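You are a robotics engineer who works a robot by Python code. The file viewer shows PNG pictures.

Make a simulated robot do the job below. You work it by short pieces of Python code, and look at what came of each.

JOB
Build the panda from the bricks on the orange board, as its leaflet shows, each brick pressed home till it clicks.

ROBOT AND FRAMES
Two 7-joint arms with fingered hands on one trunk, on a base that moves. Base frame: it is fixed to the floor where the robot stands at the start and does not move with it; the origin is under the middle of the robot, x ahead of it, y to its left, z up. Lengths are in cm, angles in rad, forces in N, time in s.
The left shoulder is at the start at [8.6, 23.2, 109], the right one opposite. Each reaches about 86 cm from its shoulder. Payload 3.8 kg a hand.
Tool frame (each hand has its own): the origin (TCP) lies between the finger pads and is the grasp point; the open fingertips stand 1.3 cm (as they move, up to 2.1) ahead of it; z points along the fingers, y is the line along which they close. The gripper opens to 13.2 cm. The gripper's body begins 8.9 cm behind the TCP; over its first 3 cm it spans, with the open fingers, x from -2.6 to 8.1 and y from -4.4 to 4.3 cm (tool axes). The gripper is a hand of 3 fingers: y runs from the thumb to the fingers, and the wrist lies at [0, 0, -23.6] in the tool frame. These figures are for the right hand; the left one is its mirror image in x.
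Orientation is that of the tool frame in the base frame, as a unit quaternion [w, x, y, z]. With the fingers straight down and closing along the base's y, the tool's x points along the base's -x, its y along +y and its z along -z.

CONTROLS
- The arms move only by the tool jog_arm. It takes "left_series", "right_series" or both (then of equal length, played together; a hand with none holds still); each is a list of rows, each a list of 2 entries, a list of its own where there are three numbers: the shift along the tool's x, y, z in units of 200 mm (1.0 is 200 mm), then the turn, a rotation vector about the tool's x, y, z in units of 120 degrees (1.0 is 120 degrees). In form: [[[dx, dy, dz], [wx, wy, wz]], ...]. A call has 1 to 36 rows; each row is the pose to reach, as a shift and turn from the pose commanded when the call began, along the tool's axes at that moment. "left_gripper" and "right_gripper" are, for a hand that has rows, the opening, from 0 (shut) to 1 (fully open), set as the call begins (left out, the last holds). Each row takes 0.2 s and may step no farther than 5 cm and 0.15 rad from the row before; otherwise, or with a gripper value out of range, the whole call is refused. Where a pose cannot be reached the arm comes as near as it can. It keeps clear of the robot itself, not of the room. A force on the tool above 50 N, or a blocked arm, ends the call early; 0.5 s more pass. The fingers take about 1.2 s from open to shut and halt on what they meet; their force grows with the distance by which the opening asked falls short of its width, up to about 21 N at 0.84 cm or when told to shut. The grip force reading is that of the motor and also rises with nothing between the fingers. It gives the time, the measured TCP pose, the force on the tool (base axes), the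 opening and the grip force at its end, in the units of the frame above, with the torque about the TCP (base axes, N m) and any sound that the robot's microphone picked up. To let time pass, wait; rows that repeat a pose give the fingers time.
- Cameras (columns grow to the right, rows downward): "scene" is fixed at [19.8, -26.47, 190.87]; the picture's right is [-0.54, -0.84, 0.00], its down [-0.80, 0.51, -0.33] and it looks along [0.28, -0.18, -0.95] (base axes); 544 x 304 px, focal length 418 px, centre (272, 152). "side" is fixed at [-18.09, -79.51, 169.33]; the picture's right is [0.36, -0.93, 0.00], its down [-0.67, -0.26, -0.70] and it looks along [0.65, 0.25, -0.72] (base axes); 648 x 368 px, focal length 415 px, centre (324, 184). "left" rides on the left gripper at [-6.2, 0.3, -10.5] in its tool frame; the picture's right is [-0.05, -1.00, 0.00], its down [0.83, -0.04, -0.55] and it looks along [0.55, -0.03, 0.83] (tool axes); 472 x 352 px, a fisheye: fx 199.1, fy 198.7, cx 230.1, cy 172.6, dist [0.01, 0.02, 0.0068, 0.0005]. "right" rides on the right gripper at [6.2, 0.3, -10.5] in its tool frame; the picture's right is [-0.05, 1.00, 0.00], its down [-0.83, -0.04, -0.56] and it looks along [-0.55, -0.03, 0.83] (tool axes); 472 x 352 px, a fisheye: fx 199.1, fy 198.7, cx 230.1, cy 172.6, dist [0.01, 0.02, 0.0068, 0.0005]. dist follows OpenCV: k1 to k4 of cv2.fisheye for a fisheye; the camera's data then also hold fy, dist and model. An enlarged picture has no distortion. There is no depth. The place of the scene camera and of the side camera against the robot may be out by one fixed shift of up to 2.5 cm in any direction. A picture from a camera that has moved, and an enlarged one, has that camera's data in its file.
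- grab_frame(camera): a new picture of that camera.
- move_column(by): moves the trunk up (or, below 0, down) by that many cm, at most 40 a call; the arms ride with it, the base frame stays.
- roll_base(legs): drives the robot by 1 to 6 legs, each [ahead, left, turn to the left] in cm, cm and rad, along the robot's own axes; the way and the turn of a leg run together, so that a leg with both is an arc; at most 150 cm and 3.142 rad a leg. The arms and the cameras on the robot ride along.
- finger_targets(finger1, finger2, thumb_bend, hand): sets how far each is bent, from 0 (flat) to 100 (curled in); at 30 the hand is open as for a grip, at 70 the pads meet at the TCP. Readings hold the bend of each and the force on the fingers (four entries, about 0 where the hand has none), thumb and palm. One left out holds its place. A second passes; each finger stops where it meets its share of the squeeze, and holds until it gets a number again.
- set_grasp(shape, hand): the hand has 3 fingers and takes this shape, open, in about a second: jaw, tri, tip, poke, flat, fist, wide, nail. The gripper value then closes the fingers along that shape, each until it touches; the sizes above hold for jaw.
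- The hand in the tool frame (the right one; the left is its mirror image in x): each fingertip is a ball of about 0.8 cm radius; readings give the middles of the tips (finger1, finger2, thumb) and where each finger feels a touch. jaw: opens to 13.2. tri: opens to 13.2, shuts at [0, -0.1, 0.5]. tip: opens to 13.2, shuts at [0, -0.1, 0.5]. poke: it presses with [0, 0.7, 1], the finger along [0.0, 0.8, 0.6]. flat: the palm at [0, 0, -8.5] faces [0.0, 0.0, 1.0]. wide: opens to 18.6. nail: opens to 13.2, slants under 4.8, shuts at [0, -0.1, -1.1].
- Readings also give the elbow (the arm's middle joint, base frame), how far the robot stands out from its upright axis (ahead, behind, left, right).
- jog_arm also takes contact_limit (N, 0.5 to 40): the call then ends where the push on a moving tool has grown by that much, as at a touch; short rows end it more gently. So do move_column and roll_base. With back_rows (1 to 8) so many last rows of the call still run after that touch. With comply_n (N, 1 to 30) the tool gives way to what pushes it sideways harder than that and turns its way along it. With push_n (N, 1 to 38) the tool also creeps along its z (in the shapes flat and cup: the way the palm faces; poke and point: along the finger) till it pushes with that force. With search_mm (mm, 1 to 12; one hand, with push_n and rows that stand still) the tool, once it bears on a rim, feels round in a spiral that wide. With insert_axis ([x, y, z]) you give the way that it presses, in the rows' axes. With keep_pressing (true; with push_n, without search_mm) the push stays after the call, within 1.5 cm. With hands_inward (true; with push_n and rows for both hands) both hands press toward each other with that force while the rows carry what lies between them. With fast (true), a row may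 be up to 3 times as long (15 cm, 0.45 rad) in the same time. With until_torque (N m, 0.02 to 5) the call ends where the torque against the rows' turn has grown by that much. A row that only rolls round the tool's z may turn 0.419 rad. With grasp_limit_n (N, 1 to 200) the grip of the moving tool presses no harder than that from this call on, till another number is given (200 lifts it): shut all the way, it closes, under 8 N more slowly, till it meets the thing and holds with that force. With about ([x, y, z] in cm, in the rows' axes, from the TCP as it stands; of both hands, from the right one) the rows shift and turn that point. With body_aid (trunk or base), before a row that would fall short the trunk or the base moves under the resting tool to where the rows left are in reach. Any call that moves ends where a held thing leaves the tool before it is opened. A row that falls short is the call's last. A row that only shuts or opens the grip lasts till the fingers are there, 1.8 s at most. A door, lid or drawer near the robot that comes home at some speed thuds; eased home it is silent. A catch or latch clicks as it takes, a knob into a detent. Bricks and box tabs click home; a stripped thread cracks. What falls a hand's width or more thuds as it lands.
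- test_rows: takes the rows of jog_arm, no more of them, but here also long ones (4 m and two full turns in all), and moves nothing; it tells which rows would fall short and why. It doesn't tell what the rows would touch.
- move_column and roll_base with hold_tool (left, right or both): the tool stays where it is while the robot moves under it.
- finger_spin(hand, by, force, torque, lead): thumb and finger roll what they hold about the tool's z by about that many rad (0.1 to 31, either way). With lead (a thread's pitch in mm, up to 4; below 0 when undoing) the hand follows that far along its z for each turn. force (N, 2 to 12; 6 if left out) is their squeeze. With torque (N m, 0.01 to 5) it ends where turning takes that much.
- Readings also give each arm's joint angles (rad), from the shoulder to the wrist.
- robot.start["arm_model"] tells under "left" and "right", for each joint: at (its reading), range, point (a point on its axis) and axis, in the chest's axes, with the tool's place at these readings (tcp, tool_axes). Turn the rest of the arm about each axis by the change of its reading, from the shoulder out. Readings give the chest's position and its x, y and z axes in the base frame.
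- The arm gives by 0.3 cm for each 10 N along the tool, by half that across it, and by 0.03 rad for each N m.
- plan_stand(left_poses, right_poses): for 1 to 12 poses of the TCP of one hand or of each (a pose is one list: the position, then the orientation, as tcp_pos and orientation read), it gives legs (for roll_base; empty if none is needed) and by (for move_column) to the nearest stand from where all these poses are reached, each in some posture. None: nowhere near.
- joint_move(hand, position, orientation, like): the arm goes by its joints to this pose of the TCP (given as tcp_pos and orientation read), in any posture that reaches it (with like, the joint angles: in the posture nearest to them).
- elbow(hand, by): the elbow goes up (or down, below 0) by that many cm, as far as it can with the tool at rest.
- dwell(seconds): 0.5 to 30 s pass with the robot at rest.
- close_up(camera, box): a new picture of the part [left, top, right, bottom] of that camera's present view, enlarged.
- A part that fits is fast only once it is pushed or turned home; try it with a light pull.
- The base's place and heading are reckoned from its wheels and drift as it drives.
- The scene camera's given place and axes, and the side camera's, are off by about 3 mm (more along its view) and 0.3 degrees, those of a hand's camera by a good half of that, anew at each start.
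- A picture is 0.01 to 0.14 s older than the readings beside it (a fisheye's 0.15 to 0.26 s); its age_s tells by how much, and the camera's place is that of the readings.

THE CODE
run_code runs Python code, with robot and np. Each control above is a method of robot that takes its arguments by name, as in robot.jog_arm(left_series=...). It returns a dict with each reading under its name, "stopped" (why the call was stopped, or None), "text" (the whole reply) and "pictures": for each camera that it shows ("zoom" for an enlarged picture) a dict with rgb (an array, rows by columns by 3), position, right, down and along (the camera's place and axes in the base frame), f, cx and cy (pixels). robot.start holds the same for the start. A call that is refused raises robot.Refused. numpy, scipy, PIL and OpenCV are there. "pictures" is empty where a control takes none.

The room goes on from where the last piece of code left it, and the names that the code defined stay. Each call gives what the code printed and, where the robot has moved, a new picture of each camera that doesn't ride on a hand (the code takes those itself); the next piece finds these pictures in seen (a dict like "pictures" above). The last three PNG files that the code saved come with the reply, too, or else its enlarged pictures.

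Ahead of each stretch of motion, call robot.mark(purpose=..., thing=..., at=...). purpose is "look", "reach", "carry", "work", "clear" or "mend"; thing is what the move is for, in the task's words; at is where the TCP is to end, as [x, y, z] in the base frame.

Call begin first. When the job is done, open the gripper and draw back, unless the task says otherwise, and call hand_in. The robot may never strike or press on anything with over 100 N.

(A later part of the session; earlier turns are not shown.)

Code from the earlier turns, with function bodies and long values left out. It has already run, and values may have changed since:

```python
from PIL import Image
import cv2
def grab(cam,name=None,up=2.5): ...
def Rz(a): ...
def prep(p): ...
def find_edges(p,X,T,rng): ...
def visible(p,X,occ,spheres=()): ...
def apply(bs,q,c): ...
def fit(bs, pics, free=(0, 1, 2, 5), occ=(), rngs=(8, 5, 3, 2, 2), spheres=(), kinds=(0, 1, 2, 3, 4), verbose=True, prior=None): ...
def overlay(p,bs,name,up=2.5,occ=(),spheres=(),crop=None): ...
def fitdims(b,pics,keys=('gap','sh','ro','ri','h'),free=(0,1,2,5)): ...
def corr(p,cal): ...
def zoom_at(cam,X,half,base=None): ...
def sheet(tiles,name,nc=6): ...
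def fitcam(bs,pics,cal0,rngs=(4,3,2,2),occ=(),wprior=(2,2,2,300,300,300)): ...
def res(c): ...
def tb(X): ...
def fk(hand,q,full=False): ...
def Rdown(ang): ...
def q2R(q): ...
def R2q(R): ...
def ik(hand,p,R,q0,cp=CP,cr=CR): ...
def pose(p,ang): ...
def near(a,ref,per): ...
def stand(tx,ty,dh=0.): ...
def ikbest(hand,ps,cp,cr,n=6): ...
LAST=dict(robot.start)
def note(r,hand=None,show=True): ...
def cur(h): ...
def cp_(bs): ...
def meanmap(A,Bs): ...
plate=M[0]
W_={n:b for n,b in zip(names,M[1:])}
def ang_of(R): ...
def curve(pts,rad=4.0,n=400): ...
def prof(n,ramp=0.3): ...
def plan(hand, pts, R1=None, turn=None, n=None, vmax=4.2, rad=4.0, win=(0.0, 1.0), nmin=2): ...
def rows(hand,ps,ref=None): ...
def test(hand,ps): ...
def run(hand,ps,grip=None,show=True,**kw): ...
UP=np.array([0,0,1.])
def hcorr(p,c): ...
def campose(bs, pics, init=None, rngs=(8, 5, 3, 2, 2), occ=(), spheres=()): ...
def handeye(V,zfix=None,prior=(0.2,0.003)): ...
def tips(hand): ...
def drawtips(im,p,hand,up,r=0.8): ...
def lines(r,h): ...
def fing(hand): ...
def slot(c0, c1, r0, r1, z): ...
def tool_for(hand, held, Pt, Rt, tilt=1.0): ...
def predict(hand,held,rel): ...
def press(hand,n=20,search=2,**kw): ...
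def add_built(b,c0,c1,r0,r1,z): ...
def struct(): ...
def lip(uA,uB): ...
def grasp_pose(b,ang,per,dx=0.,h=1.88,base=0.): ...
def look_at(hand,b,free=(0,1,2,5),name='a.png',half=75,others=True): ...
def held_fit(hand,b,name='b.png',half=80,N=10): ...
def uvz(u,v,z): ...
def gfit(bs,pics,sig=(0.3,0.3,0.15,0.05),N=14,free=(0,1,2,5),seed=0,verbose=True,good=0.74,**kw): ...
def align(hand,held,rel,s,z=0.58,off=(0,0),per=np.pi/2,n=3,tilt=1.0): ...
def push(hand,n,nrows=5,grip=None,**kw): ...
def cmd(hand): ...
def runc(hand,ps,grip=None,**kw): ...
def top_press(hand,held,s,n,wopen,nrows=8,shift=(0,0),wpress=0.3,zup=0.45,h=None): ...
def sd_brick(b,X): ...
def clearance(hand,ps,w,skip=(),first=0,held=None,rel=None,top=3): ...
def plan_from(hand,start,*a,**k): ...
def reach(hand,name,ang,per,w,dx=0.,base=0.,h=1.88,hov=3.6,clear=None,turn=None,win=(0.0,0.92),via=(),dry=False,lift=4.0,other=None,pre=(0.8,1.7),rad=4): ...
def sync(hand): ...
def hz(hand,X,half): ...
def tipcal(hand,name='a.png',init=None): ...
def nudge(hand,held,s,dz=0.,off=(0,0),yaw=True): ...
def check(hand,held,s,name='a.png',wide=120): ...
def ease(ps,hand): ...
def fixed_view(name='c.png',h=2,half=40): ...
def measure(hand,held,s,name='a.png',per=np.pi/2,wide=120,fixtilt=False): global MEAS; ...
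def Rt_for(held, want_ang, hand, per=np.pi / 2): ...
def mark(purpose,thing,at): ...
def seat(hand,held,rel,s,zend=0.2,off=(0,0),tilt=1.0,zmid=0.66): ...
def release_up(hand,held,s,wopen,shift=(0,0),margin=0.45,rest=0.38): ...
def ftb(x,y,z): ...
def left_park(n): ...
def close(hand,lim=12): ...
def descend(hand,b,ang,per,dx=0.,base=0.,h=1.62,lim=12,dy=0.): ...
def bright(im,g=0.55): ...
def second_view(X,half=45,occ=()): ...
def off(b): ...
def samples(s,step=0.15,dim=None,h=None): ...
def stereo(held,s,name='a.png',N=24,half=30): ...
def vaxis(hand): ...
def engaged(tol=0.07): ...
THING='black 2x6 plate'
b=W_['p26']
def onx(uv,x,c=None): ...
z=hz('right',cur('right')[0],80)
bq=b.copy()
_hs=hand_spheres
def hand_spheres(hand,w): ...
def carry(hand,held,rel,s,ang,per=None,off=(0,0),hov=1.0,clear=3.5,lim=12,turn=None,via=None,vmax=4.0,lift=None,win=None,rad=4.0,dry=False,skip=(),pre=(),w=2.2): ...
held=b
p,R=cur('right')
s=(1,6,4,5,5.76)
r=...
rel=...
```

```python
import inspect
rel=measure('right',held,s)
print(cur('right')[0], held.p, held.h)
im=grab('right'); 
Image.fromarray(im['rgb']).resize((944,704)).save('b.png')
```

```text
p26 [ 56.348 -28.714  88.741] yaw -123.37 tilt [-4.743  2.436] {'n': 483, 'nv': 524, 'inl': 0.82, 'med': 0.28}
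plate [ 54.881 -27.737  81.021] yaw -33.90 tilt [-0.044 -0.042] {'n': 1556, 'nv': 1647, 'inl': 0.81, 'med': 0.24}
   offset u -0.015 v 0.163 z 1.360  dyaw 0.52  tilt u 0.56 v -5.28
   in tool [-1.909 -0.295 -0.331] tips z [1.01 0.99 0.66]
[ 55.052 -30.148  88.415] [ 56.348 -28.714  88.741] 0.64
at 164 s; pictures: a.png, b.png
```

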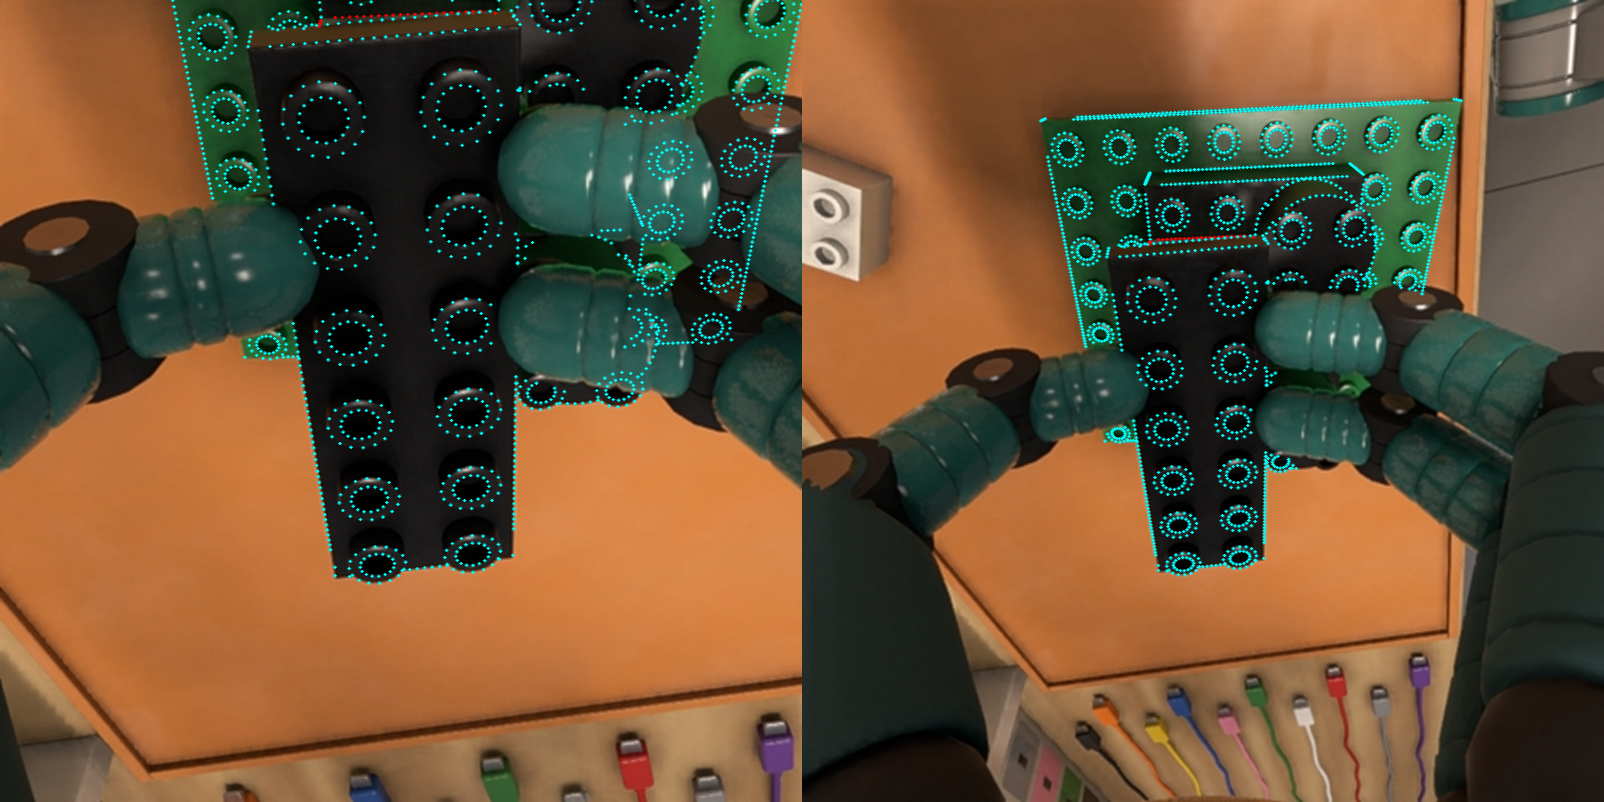

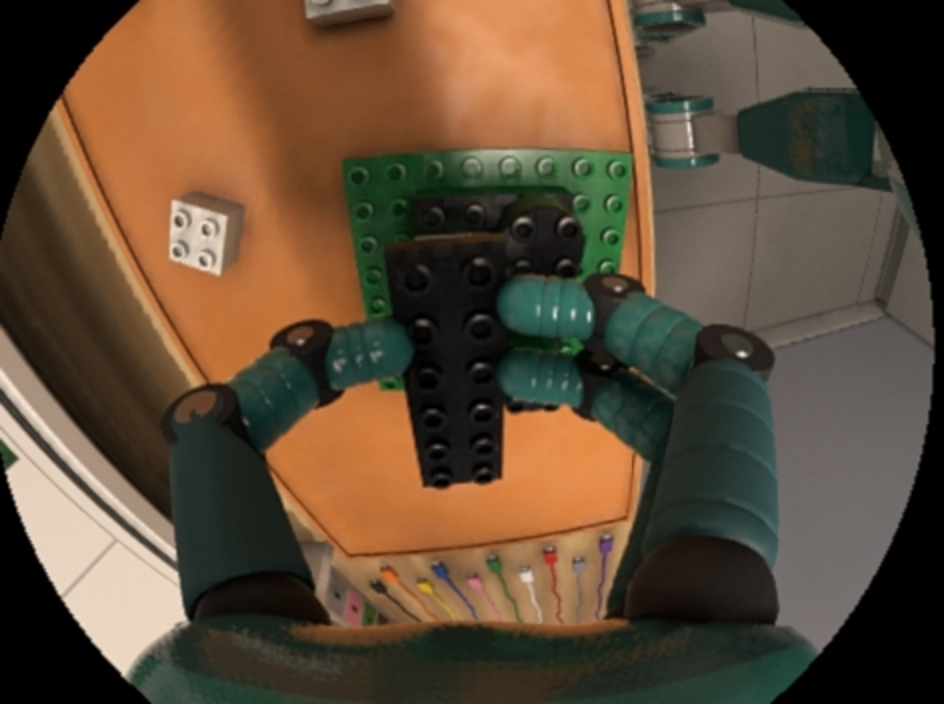

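```python
h2=held.copy()
rel2=stereo(h2,s,half=45)
```

```text
plate [ 55.092 -27.721  81.158] yaw -34.05 tilt [0.058 0.214] {'n': 3635, 'nv': 3871, 'inl': 0.8, 'med': 0.32}
0.82 u 0.001 v 0.160 z 1.382 yaw 0.50 tilt 0.42 -5.31
0.82 u 0.001 v 0.160 z 1.382 yaw 0.50 tilt 0.42 -5.31
0.82 u 0.001 v 0.160 z 1.382 yaw 0.50 tilt 0.42 -5.31
   in tool [-1.893 -0.292 -0.354] tips [[3.1, -1.97, 0.98], [0.71, -2.11, 0.96], [1.86, 2.02, 0.63]]
at 164 s; pictures: a.png
```

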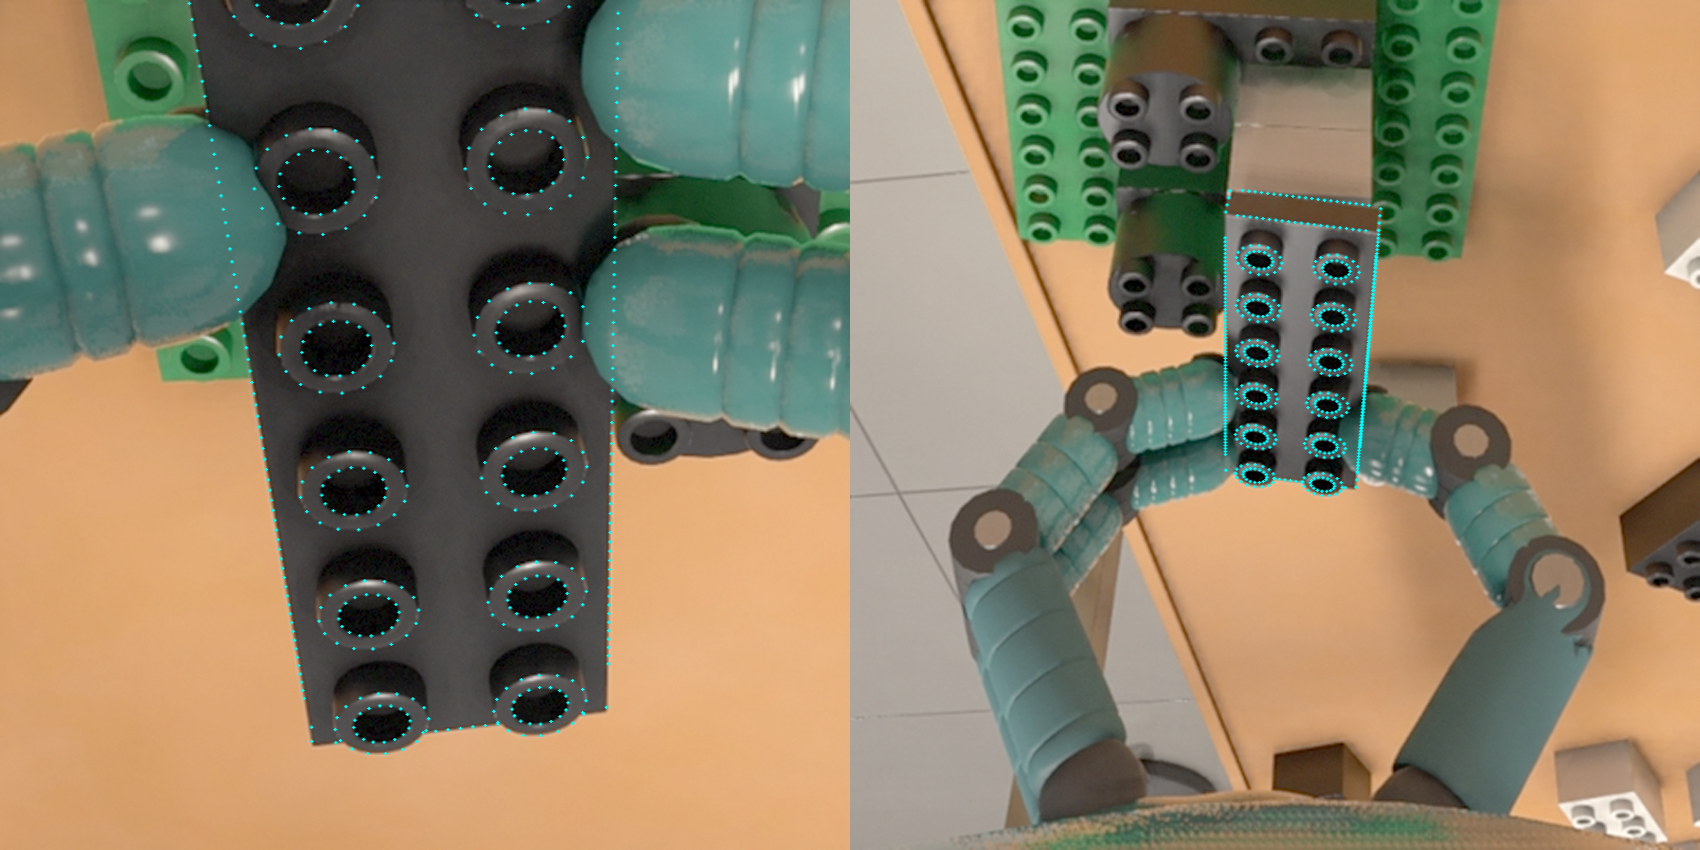

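```python
held.p=h2.p.copy();held.R=h2.R.copy();rel=rel2
seat('right',held,rel,s,zend=0.25,zmid=0.72)
rel=measure('right',held,s)
print(engaged())
```

```text
seated: F [0.0, -0.2, 2.9] w 2.17 ff [3.3, 4.0, 0.0, 0.0, 10.2, 0.0] t 165.8 None heard None
p26 [ 56.435 -28.575  87.789] yaw -123.73 tilt [-0.292 -0.27 ] {'n': 482, 'nv': 525, 'inl': 0.83, 'med': 0.25}
plate [ 55.108 -27.692  81.066] yaw -33.81 tilt [-0.092  0.039] {'n': 1598, 'nv': 1715, 'inl': 0.8, 'med': 0.25}
   offset u -0.007 v 0.006 z 0.361  dyaw 0.08  tilt u 0.37 v 0.01
   in tool [-1.907 -0.29  -0.364] tips z [0.99 0.95 0.65]
True
at 166 s; pictures: scene, side, a.png
```

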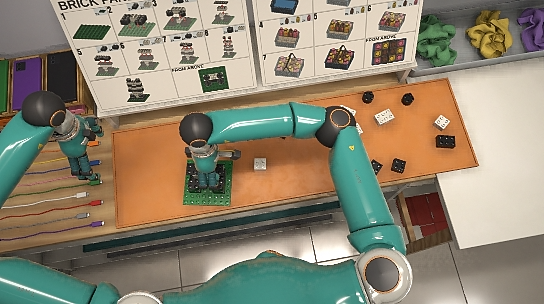

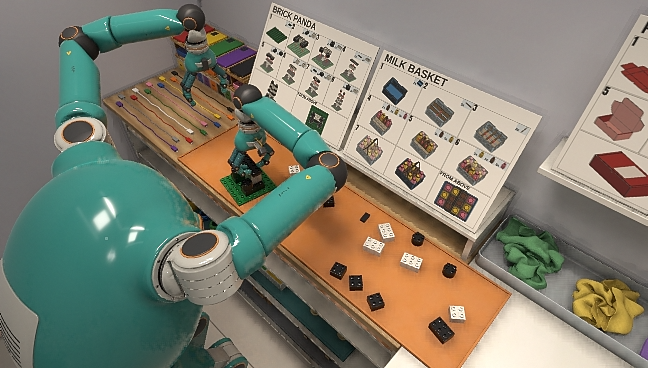

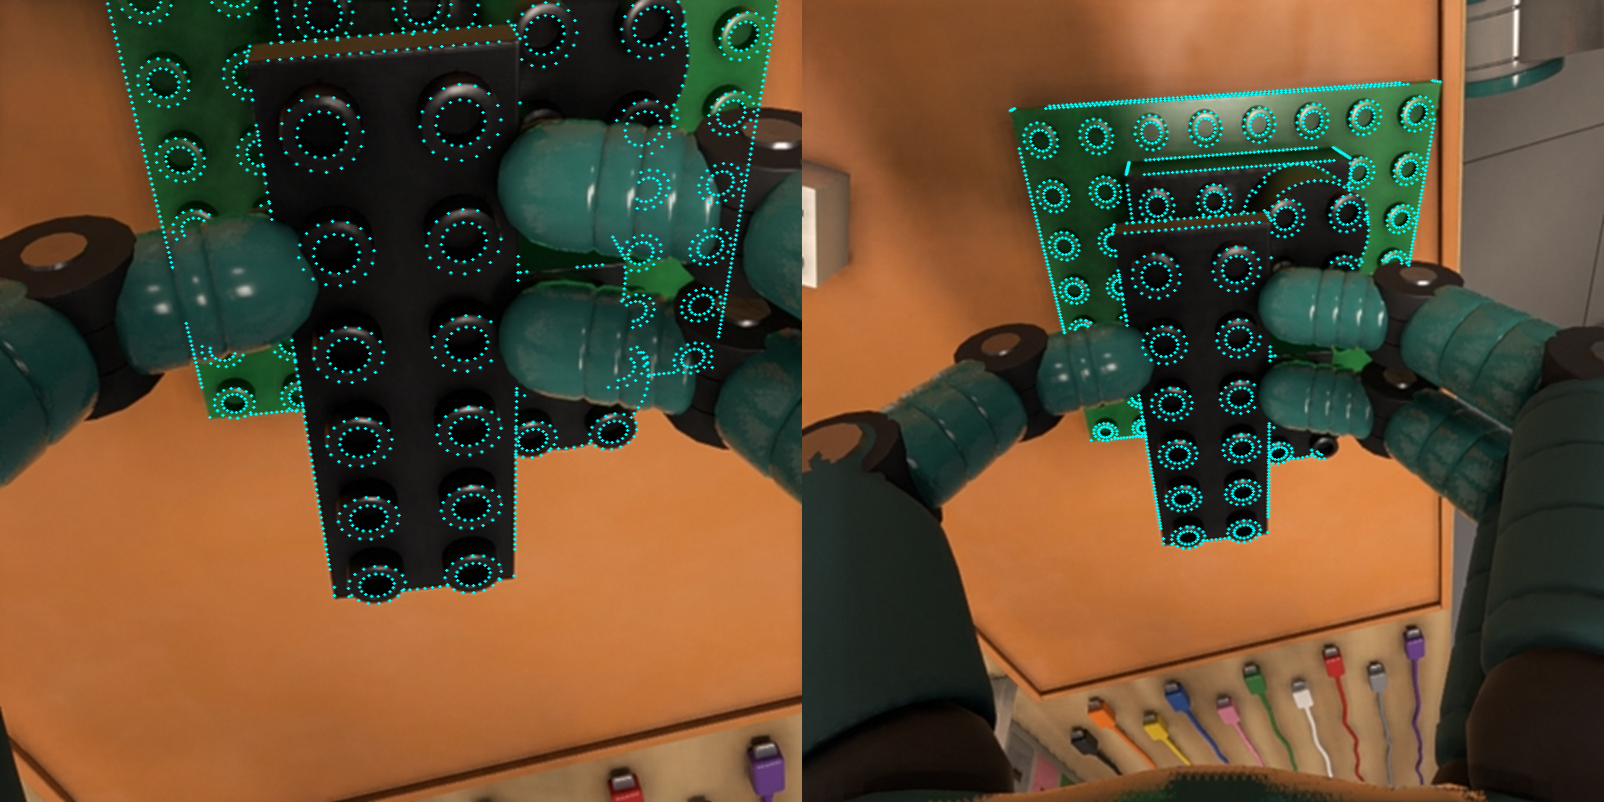

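```python
hand='right'
p,R=cur(hand);Rv=Rdown(plate.yaw+np.pi)
top=slot(*s)+UP*(0.36+held.h+0.43+2.45)
mark('work',THING,top-UP*1.5)
ps=[(p,R),(p+UP*0.1,R)]+ease(plan(hand,[p+UP*1.6,top],Rv,n=5,rad=1.5,win=(0.3,1.0)),hand)
r=runc(hand,ps,grip=4.2/13.2)
print(r['right_tcp_pos'],top,r['right_contact_force'],r['right_width'],r.get('stopped'),r.get('heard'))
r=note(robot.set_grasp(shape='jaw',hand='right'),'right',False)
print(r['right_width'],r['right_fingertips'],r['right_contact_force'],r.get('heard'))
print(check(hand,held,s))
```

```text
[56.34, -28.81, 91.28] [ 56.427 -28.578  91.308] [0.6, 0.4, 0.1] 4.16 None None
12.46 [[1.19, 6.96, 0.61], [-1.13, 6.99, 0.56], [0.0, -7.25, 0.31]] [0.1, -0.5, 0.4] None
plate [ 55.073 -27.797  81.124] yaw -33.98 tilt [-0.017  0.011] {'n': 3580, 'nv': 3807, 'inl': 0.78, 'med': 0.25}
p26 [ 56.398 -28.705  87.867] yaw -123.86 tilt [-0.264 -0.056] {'n': 547, 'nv': 587, 'inl': 0.75, 'med': 0.33}
   offset u 0.013 v 0.008 z 0.382  dyaw 0.11  tilt u 0.19 v -0.17 | tips over the studs by 1.11, tcp u 0.02 v -0.07
(np.float64(0.015536207577410619), np.float64(0.382245846606386), np.float64(1.1072119748800588))
at 170 s; pictures: scene, side, a.png
```

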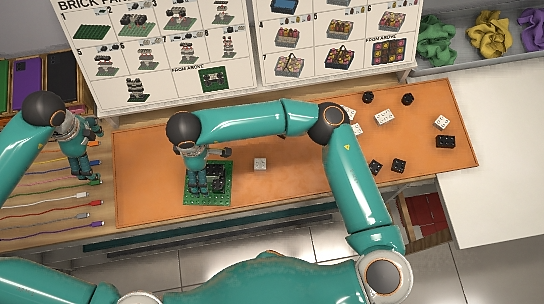

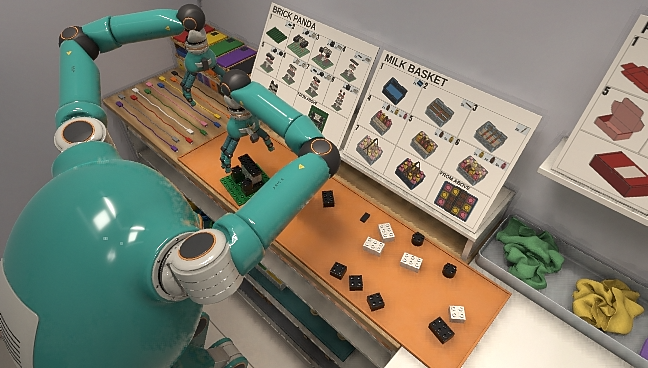

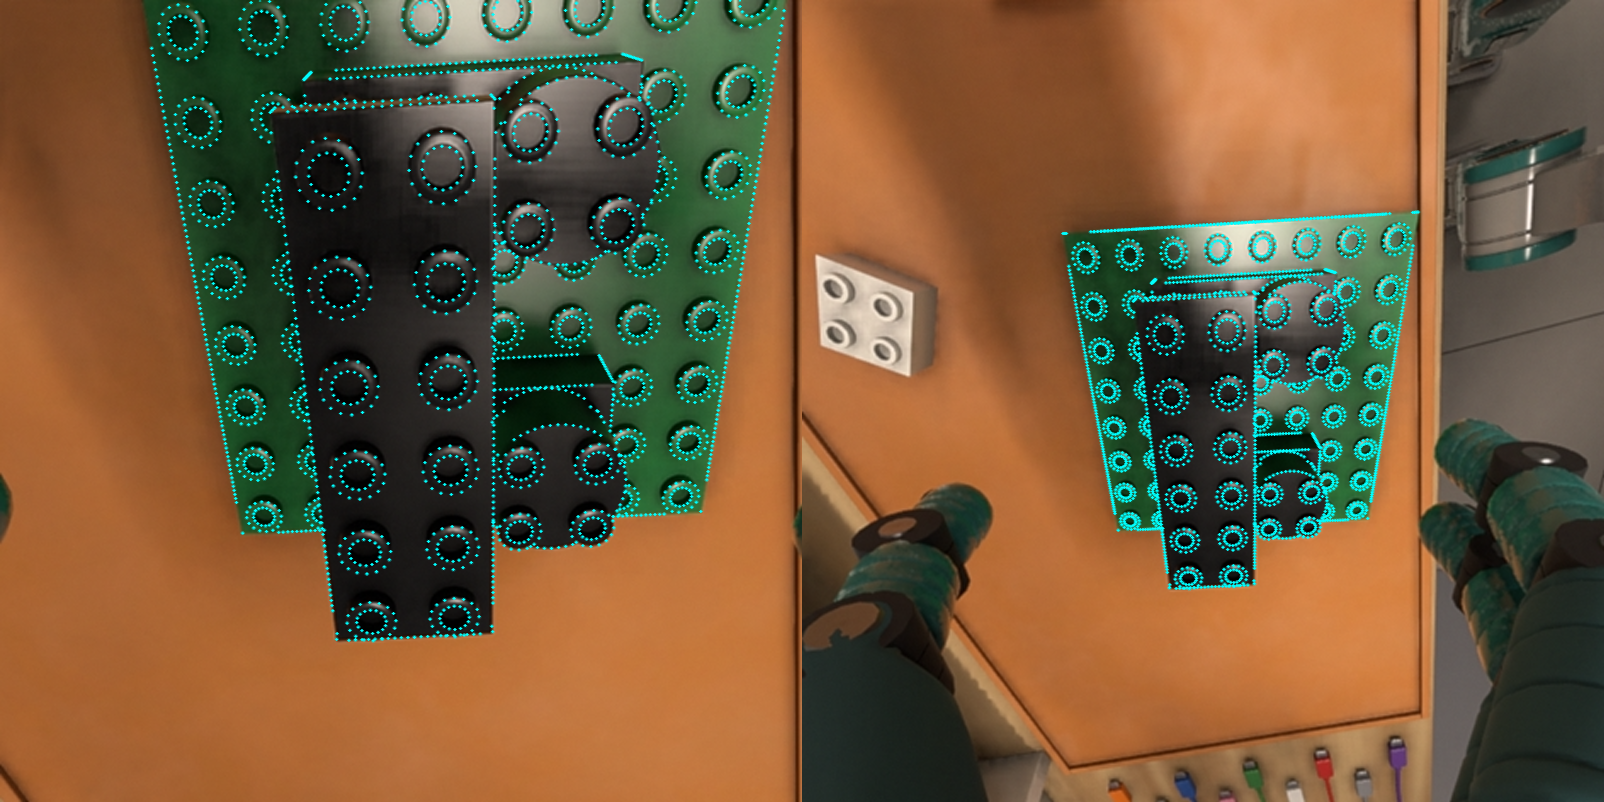

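```python
r=push(hand,27,10,grip=0.3/13.2,grasp_limit_n=12)
print(check(hand,held,s))
```

```text
pushed: moved [ 0.404 -0.373 -1.984] F [5.0, -6.0, 24.8] mean [2.52, -3.39, 16.14] T [-0.23, -0.15, 0.02] w 0.47 g 2.9 ff [0.7, 0.8, 0.0, 0.0, 25.9, 0.0] t 176.8 | stopped: None | heard: click
plate [ 55.131 -27.688  81.091] yaw -33.85 tilt [-0.039  0.128] {'n': 2059, 'nv': 2178, 'inl': 0.8, 'med': 0.24}
p26 [ 56.438 -28.572  87.478] yaw -123.70 tilt [ 0.452 -0.208] {'n': 317, 'nv': 336, 'inl': 0.73, 'med': 0.37}
   offset u 0.015 v -0.010 z 0.024  dyaw 0.15  tilt u 0.01 v 0.59 | tips over the studs by -0.44, tcp u -0.00 v 0.35
(np.float64(0.018483783335066235), np.float64(0.023837456031270722), np.float64(-0.43787578674665895))
at 177 s; pictures: scene, side, a.png
```

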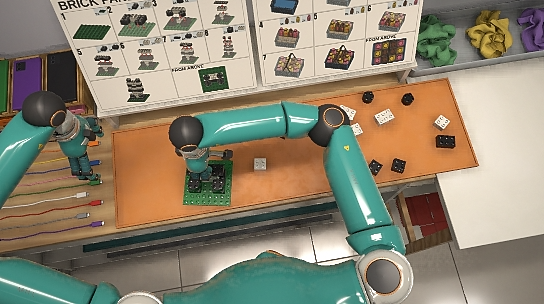

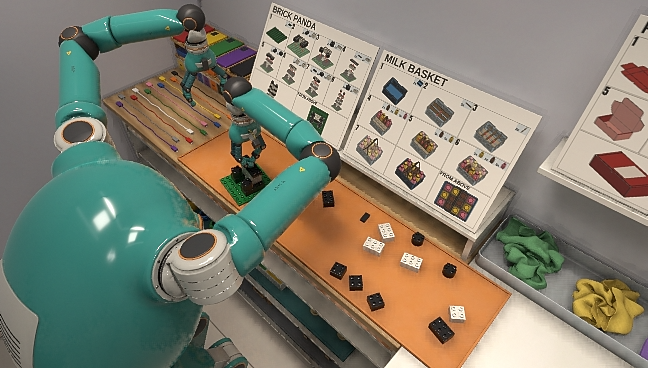

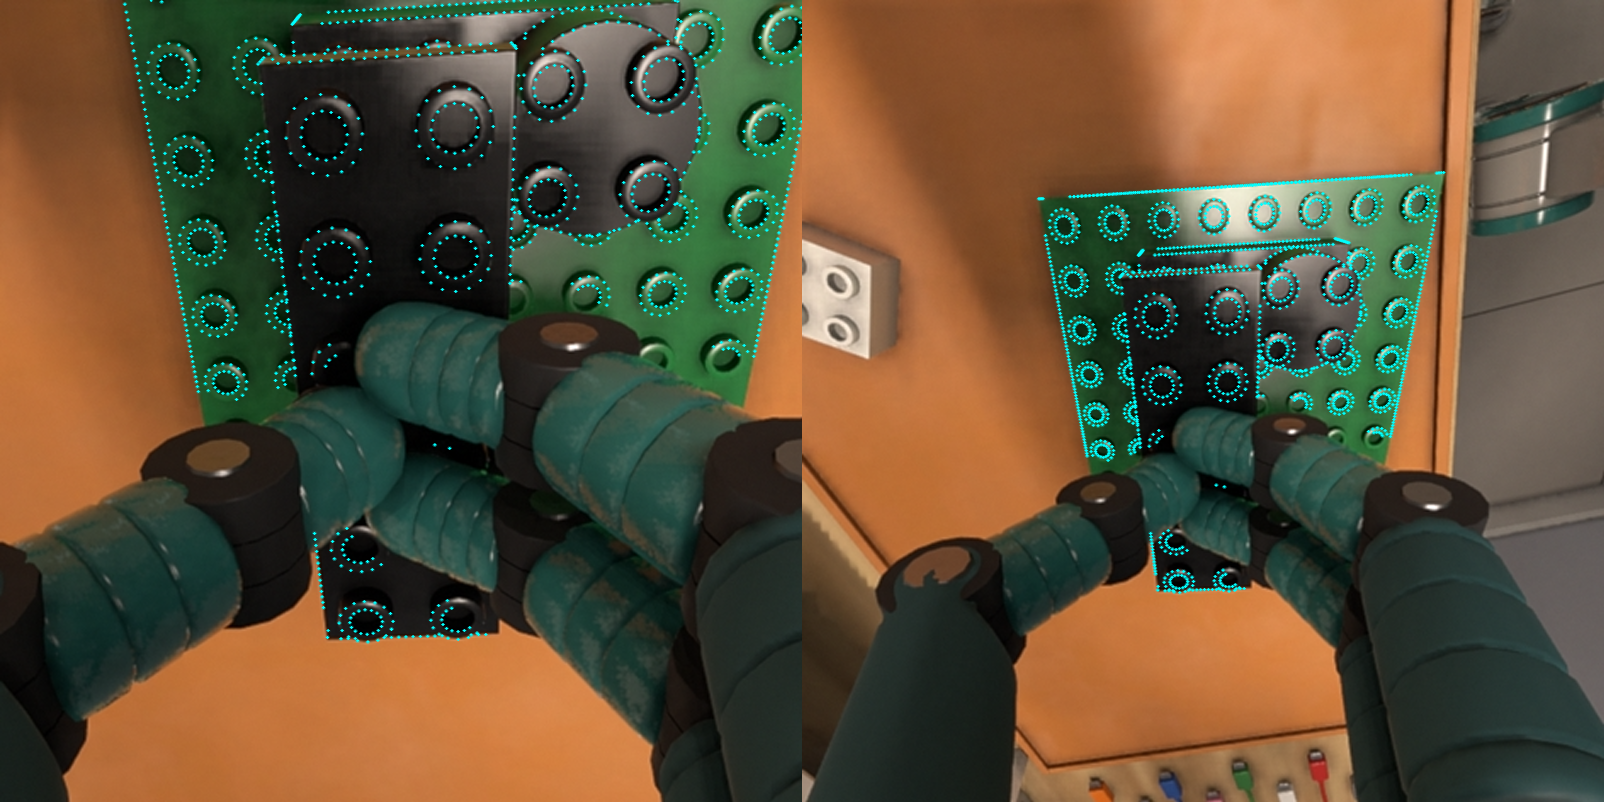

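```python
add_built(held,*s); del W_['p26']; plate.R=Rz(plate.yaw); plate.p[2]=81.03
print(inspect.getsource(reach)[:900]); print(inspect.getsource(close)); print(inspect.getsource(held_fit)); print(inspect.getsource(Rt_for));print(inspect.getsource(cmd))
a=robot.close_up(camera='scene',box=[60,0,170,62])['pictures']['zoom']['rgb']
b=robot.close_up(camera='scene',box=[150,0,260,62])['pictures']['zoom']['rgb']
c=robot.close_up(camera='scene',box=[70,44,180,106])['pictures']['zoom']['rgb']
d=robot.close_up(camera='scene',box=[150,36,260,98])['pictures']['zoom']['rgb']
print(a.shape)
Image.fromarray(np.vstack([np.hstack([a,b]),np.hstack([c,d])])).resize((1700,958),Image.LANCZOS).save('a.png')
```

```text
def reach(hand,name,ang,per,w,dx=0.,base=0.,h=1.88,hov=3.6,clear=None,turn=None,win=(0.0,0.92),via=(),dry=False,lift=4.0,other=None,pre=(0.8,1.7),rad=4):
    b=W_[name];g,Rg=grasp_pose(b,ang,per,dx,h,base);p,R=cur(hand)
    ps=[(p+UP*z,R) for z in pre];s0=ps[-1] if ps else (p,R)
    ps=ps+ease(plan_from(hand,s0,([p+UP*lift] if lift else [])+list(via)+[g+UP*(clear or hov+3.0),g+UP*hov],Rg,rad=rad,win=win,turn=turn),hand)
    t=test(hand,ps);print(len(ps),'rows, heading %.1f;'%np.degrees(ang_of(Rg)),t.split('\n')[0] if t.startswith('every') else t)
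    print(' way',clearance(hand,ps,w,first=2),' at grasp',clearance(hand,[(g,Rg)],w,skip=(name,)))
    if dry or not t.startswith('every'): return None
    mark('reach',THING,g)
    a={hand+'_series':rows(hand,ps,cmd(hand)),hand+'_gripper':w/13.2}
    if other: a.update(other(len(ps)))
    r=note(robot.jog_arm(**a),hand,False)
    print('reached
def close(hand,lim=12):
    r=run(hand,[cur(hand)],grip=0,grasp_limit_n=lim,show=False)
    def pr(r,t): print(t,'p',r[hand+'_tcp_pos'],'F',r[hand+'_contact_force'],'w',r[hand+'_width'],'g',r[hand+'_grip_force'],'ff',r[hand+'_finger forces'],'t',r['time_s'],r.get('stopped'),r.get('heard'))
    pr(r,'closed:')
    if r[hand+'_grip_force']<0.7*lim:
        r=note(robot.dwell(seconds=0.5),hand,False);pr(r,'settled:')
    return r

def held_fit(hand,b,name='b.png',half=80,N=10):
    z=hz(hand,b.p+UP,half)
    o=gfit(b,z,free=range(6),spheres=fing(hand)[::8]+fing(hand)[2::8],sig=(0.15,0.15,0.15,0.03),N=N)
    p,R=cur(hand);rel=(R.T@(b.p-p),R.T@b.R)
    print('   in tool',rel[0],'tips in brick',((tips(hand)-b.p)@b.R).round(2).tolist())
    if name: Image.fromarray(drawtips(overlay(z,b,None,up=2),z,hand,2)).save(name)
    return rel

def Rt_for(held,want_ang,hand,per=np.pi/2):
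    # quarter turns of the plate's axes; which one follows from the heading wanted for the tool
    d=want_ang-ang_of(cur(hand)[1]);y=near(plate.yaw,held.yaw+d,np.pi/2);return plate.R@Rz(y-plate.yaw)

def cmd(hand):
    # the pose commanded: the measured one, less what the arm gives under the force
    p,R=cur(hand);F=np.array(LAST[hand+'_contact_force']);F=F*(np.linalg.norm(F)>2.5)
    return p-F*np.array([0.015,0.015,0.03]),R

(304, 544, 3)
at 177 s; pictures: a.png
```

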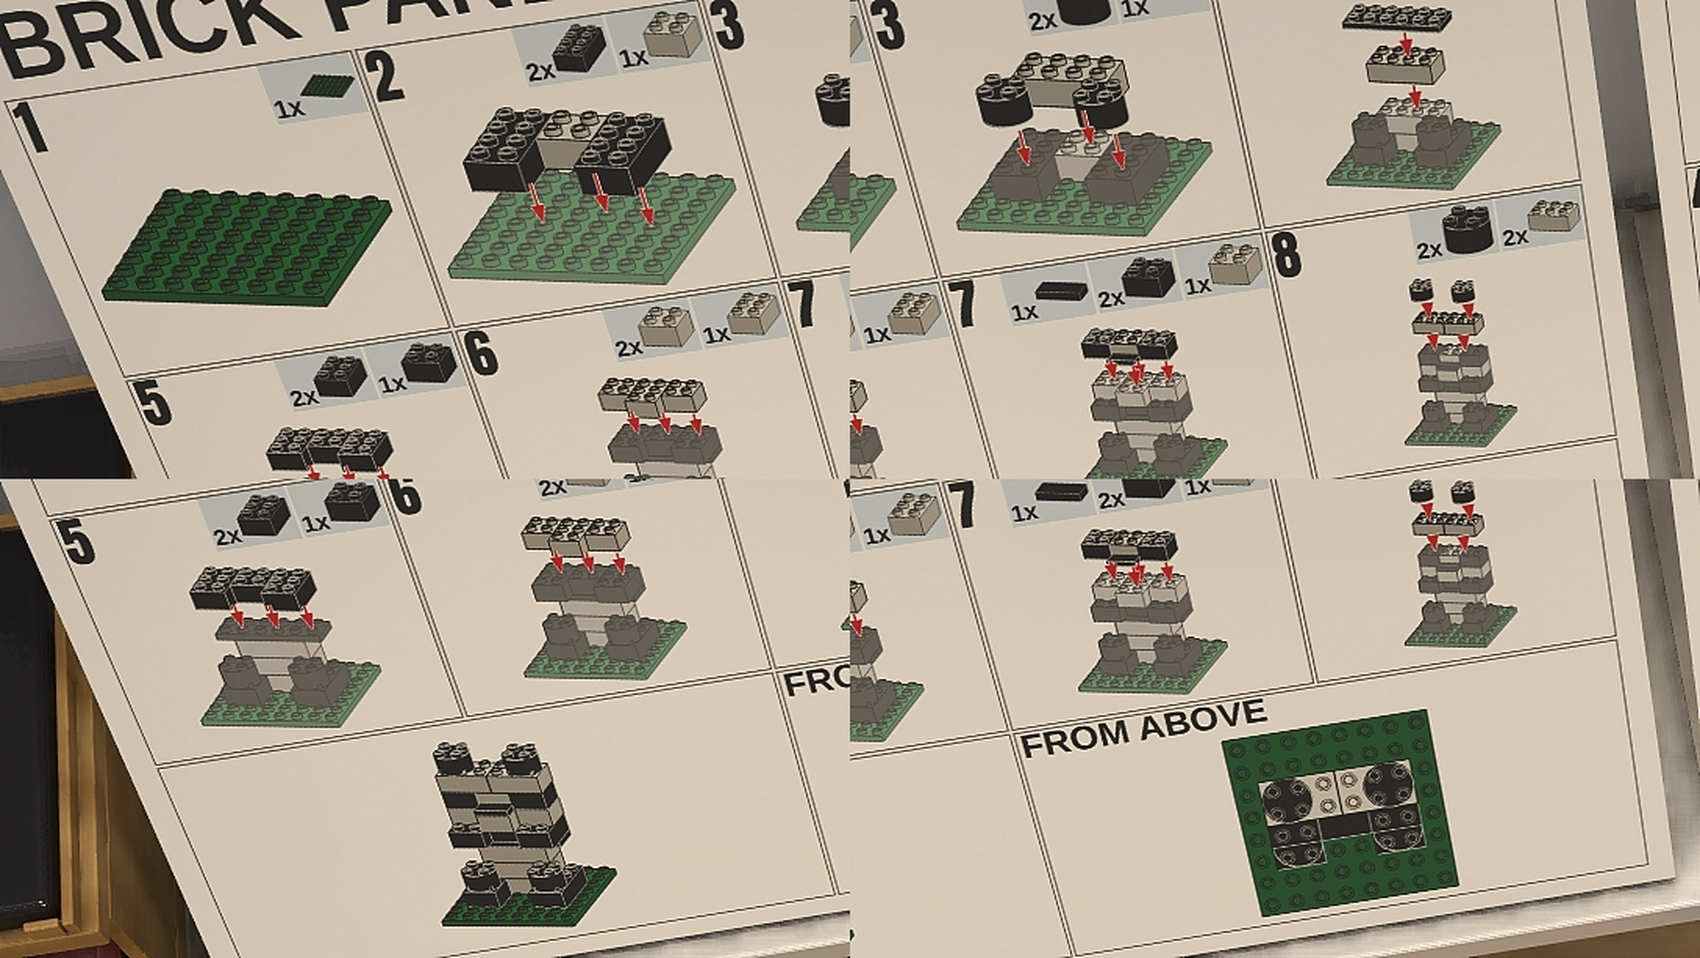

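```python
print(tb(plate.p), {n:(tb(b.p)[:2].round(1).tolist(),round(np.degrees(b.yaw),1),b.nx,b.ny) for n,b in W_.items()})
THING='black 2x2 brick'
reach('right','k22a',np.radians(171),np.pi/2,6.0,h=1.72,lift=3.5,dry=True)
reach('right','k22a',np.radians(171),np.pi/2,6.0,h=1.72,lift=3.5,clear=8,dry=True)
```

```text
[25.526  8.095 81.03 ] {'w22b': ([32.3, 20.8], np.float64(-148.4), 2, 2), 'k23a': ([47.6, 19.6], np.float64(-153.2), 3, 2), 'w23a': ([67.2, 21.3], np.float64(-147.4), 3, 2), 'w23b': ([67.7, 15.5], np.float64(-98.2), 3, 2), 'w23c': ([77.6, 18.2], np.float64(-95.8), 3, 2), 'w22d': ([93.2, 13.8], np.float64(-164.4), 2, 2), 'k23b': ([92.7, 8.2], np.float64(-126.8), 3, 2), 'k22a': ([65.8, 3.8], np.float64(-98.6), 2, 2), 'k22b': ([71.2, 4.2], np.float64(-157.4), 2, 2), 'k22c': ([77.8, 3.5], np.float64(-140.6), 2, 2), 'r2': ([74.7, 25.3], np.float64(-115.0), 2, 2), 'r3': ([85.9, 22.7], np.float64(-100.9), 2, 2), 't12': ([59.5, 22.0], np.float64(165.0), 2, 1), 'w22c': ([40.4, 10.3], np.float64(-32.3), 2, 2)}
18 rows, heading 171.4; every row is in reach
 way [('built:p26', (2.59, 2, 18)), ('k22a', (2.71, 17, 9)), ('built:w24b', (3.11, 2, 18))]  at grasp [('k22b', (2.56, 0, 18)), ('w23b', (4.01, 0, 4)), ('k22c', (7.22, 0, 20))]
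18 rows, heading 171.4; every row is in reach
 way [('built:p26', (2.6, 2, 18)), ('k22a', (2.71, 17, 9)), ('built:w24b', (3.12, 2, 18))]  at grasp [('k22b', (2.56, 0, 18)), ('w23b', (4.01, 0, 4)), ('k22c', (7.22, 0, 20))]
at 177 s; pictures: scene, side
```

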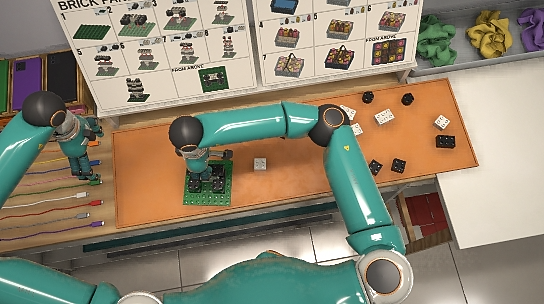

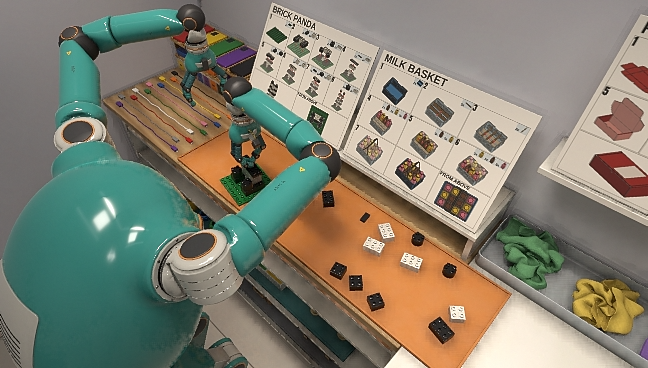

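```python
hand='right';held=W_['k22a']
reach(hand,'k22a',np.radians(171),np.pi/2,6.0,h=1.72,lift=4.0,clear=7,pre=(1.0,2.2))
o=look_at(hand,held)
```

```text
18 rows, heading 171.4; every row is in reach
 way [('k22a', (2.71, 17, 9)), ('built:p26', (3.0, 2, 18)), ('built:w24b', (3.54, 2, 18))]  at grasp [('k22b', (2.56, 0, 18)), ('w23b', (4.01, 0, 4)), ('k22c', (7.22, 0, 20))]
reached: p [35.26, -63.37, 85.9] want [ 35.728 -63.311  86.32 ] w 5.95 q [1.429, 1.752, -0.923, 2.375, -1.422, 1.438, 0.791] t 180.6 None None
k22a [ 35.684 -63.35   80.929] yaw -98.60 tilt [0. 0.] {'n': 248, 'nv': 261, 'inl': 0.8, 'med': 0.21}
   moved from map [-0.093 -0.031 -0.071] -0.03
at 181 s; pictures: scene, side, a.png
```

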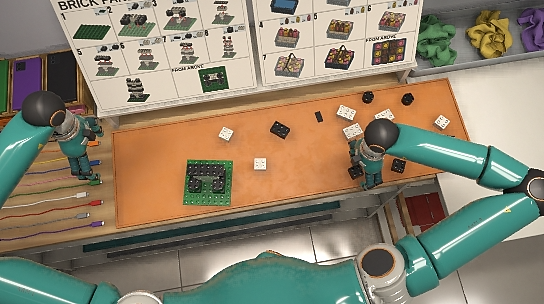

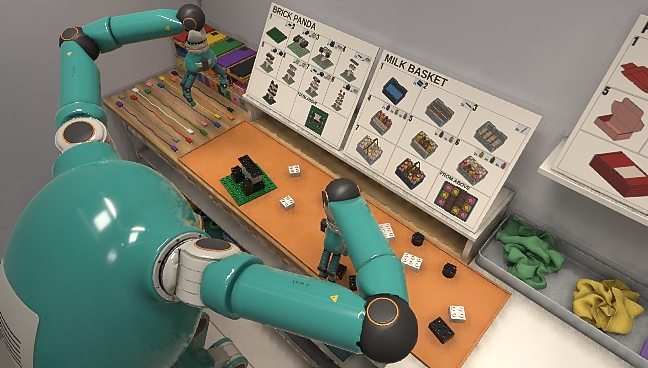

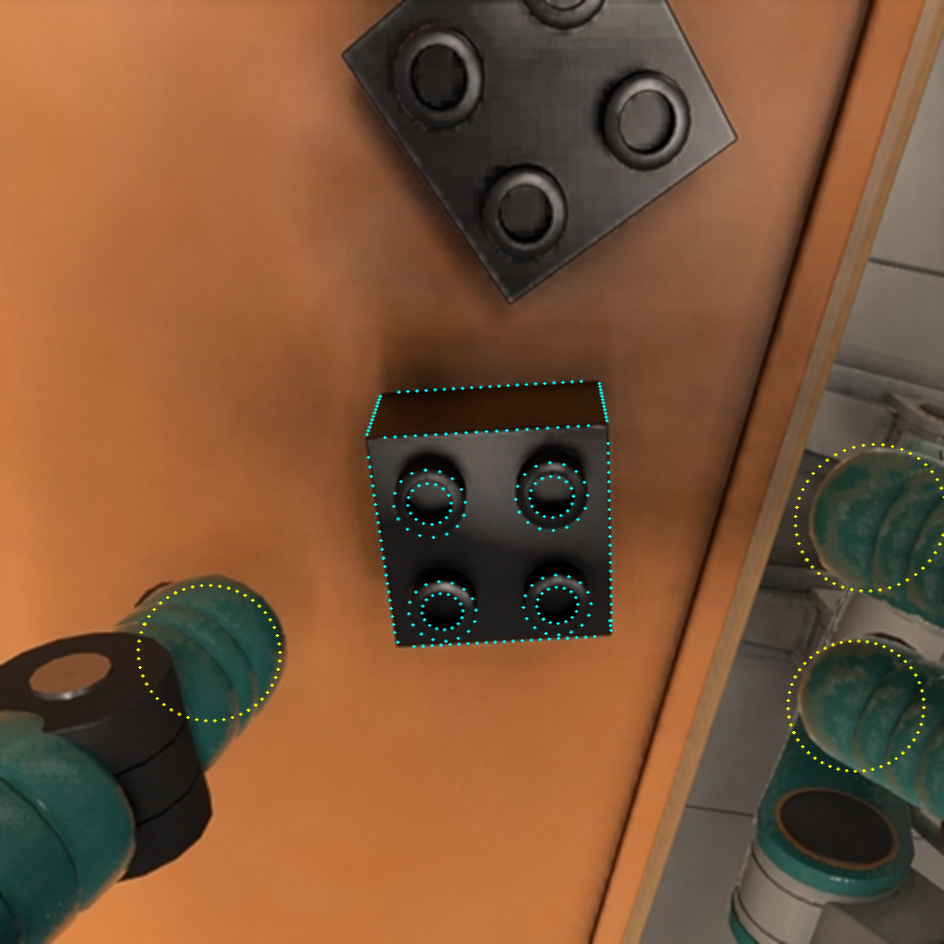

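```python
z=hz('right',held.p+UP,110)
print({k:z[k] for k in z if k!='rgb'}, z['rgb'].shape)
print(LAST['right_fingertips'])
Image.fromarray(bright(z['rgb'])).resize((z['rgb'].shape[1]*3,z['rgb'].shape[0]*3),Image.LANCZOS).save('a.png')
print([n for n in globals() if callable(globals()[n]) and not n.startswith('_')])
```

```text
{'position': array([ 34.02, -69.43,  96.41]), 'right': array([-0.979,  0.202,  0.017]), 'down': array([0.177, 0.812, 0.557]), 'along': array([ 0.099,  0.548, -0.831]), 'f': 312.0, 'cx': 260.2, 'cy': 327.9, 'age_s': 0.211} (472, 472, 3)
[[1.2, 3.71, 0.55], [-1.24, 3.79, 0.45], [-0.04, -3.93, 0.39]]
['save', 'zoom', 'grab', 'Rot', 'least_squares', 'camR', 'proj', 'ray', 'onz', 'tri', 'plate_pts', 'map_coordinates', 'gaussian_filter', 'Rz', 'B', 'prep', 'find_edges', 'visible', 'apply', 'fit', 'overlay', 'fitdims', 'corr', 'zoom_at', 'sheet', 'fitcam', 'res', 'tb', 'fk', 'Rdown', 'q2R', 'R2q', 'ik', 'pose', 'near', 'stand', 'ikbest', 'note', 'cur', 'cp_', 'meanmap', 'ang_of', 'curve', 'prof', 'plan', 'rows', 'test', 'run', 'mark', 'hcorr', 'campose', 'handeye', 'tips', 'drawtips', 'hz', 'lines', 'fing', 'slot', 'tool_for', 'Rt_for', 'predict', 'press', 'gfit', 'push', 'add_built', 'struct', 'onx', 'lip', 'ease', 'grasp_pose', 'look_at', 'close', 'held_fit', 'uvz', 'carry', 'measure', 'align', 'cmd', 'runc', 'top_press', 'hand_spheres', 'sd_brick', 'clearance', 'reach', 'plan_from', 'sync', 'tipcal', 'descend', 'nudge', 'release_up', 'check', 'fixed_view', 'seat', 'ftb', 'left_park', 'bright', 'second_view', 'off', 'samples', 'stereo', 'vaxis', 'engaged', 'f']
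at 181 s; pictures: a.png
```

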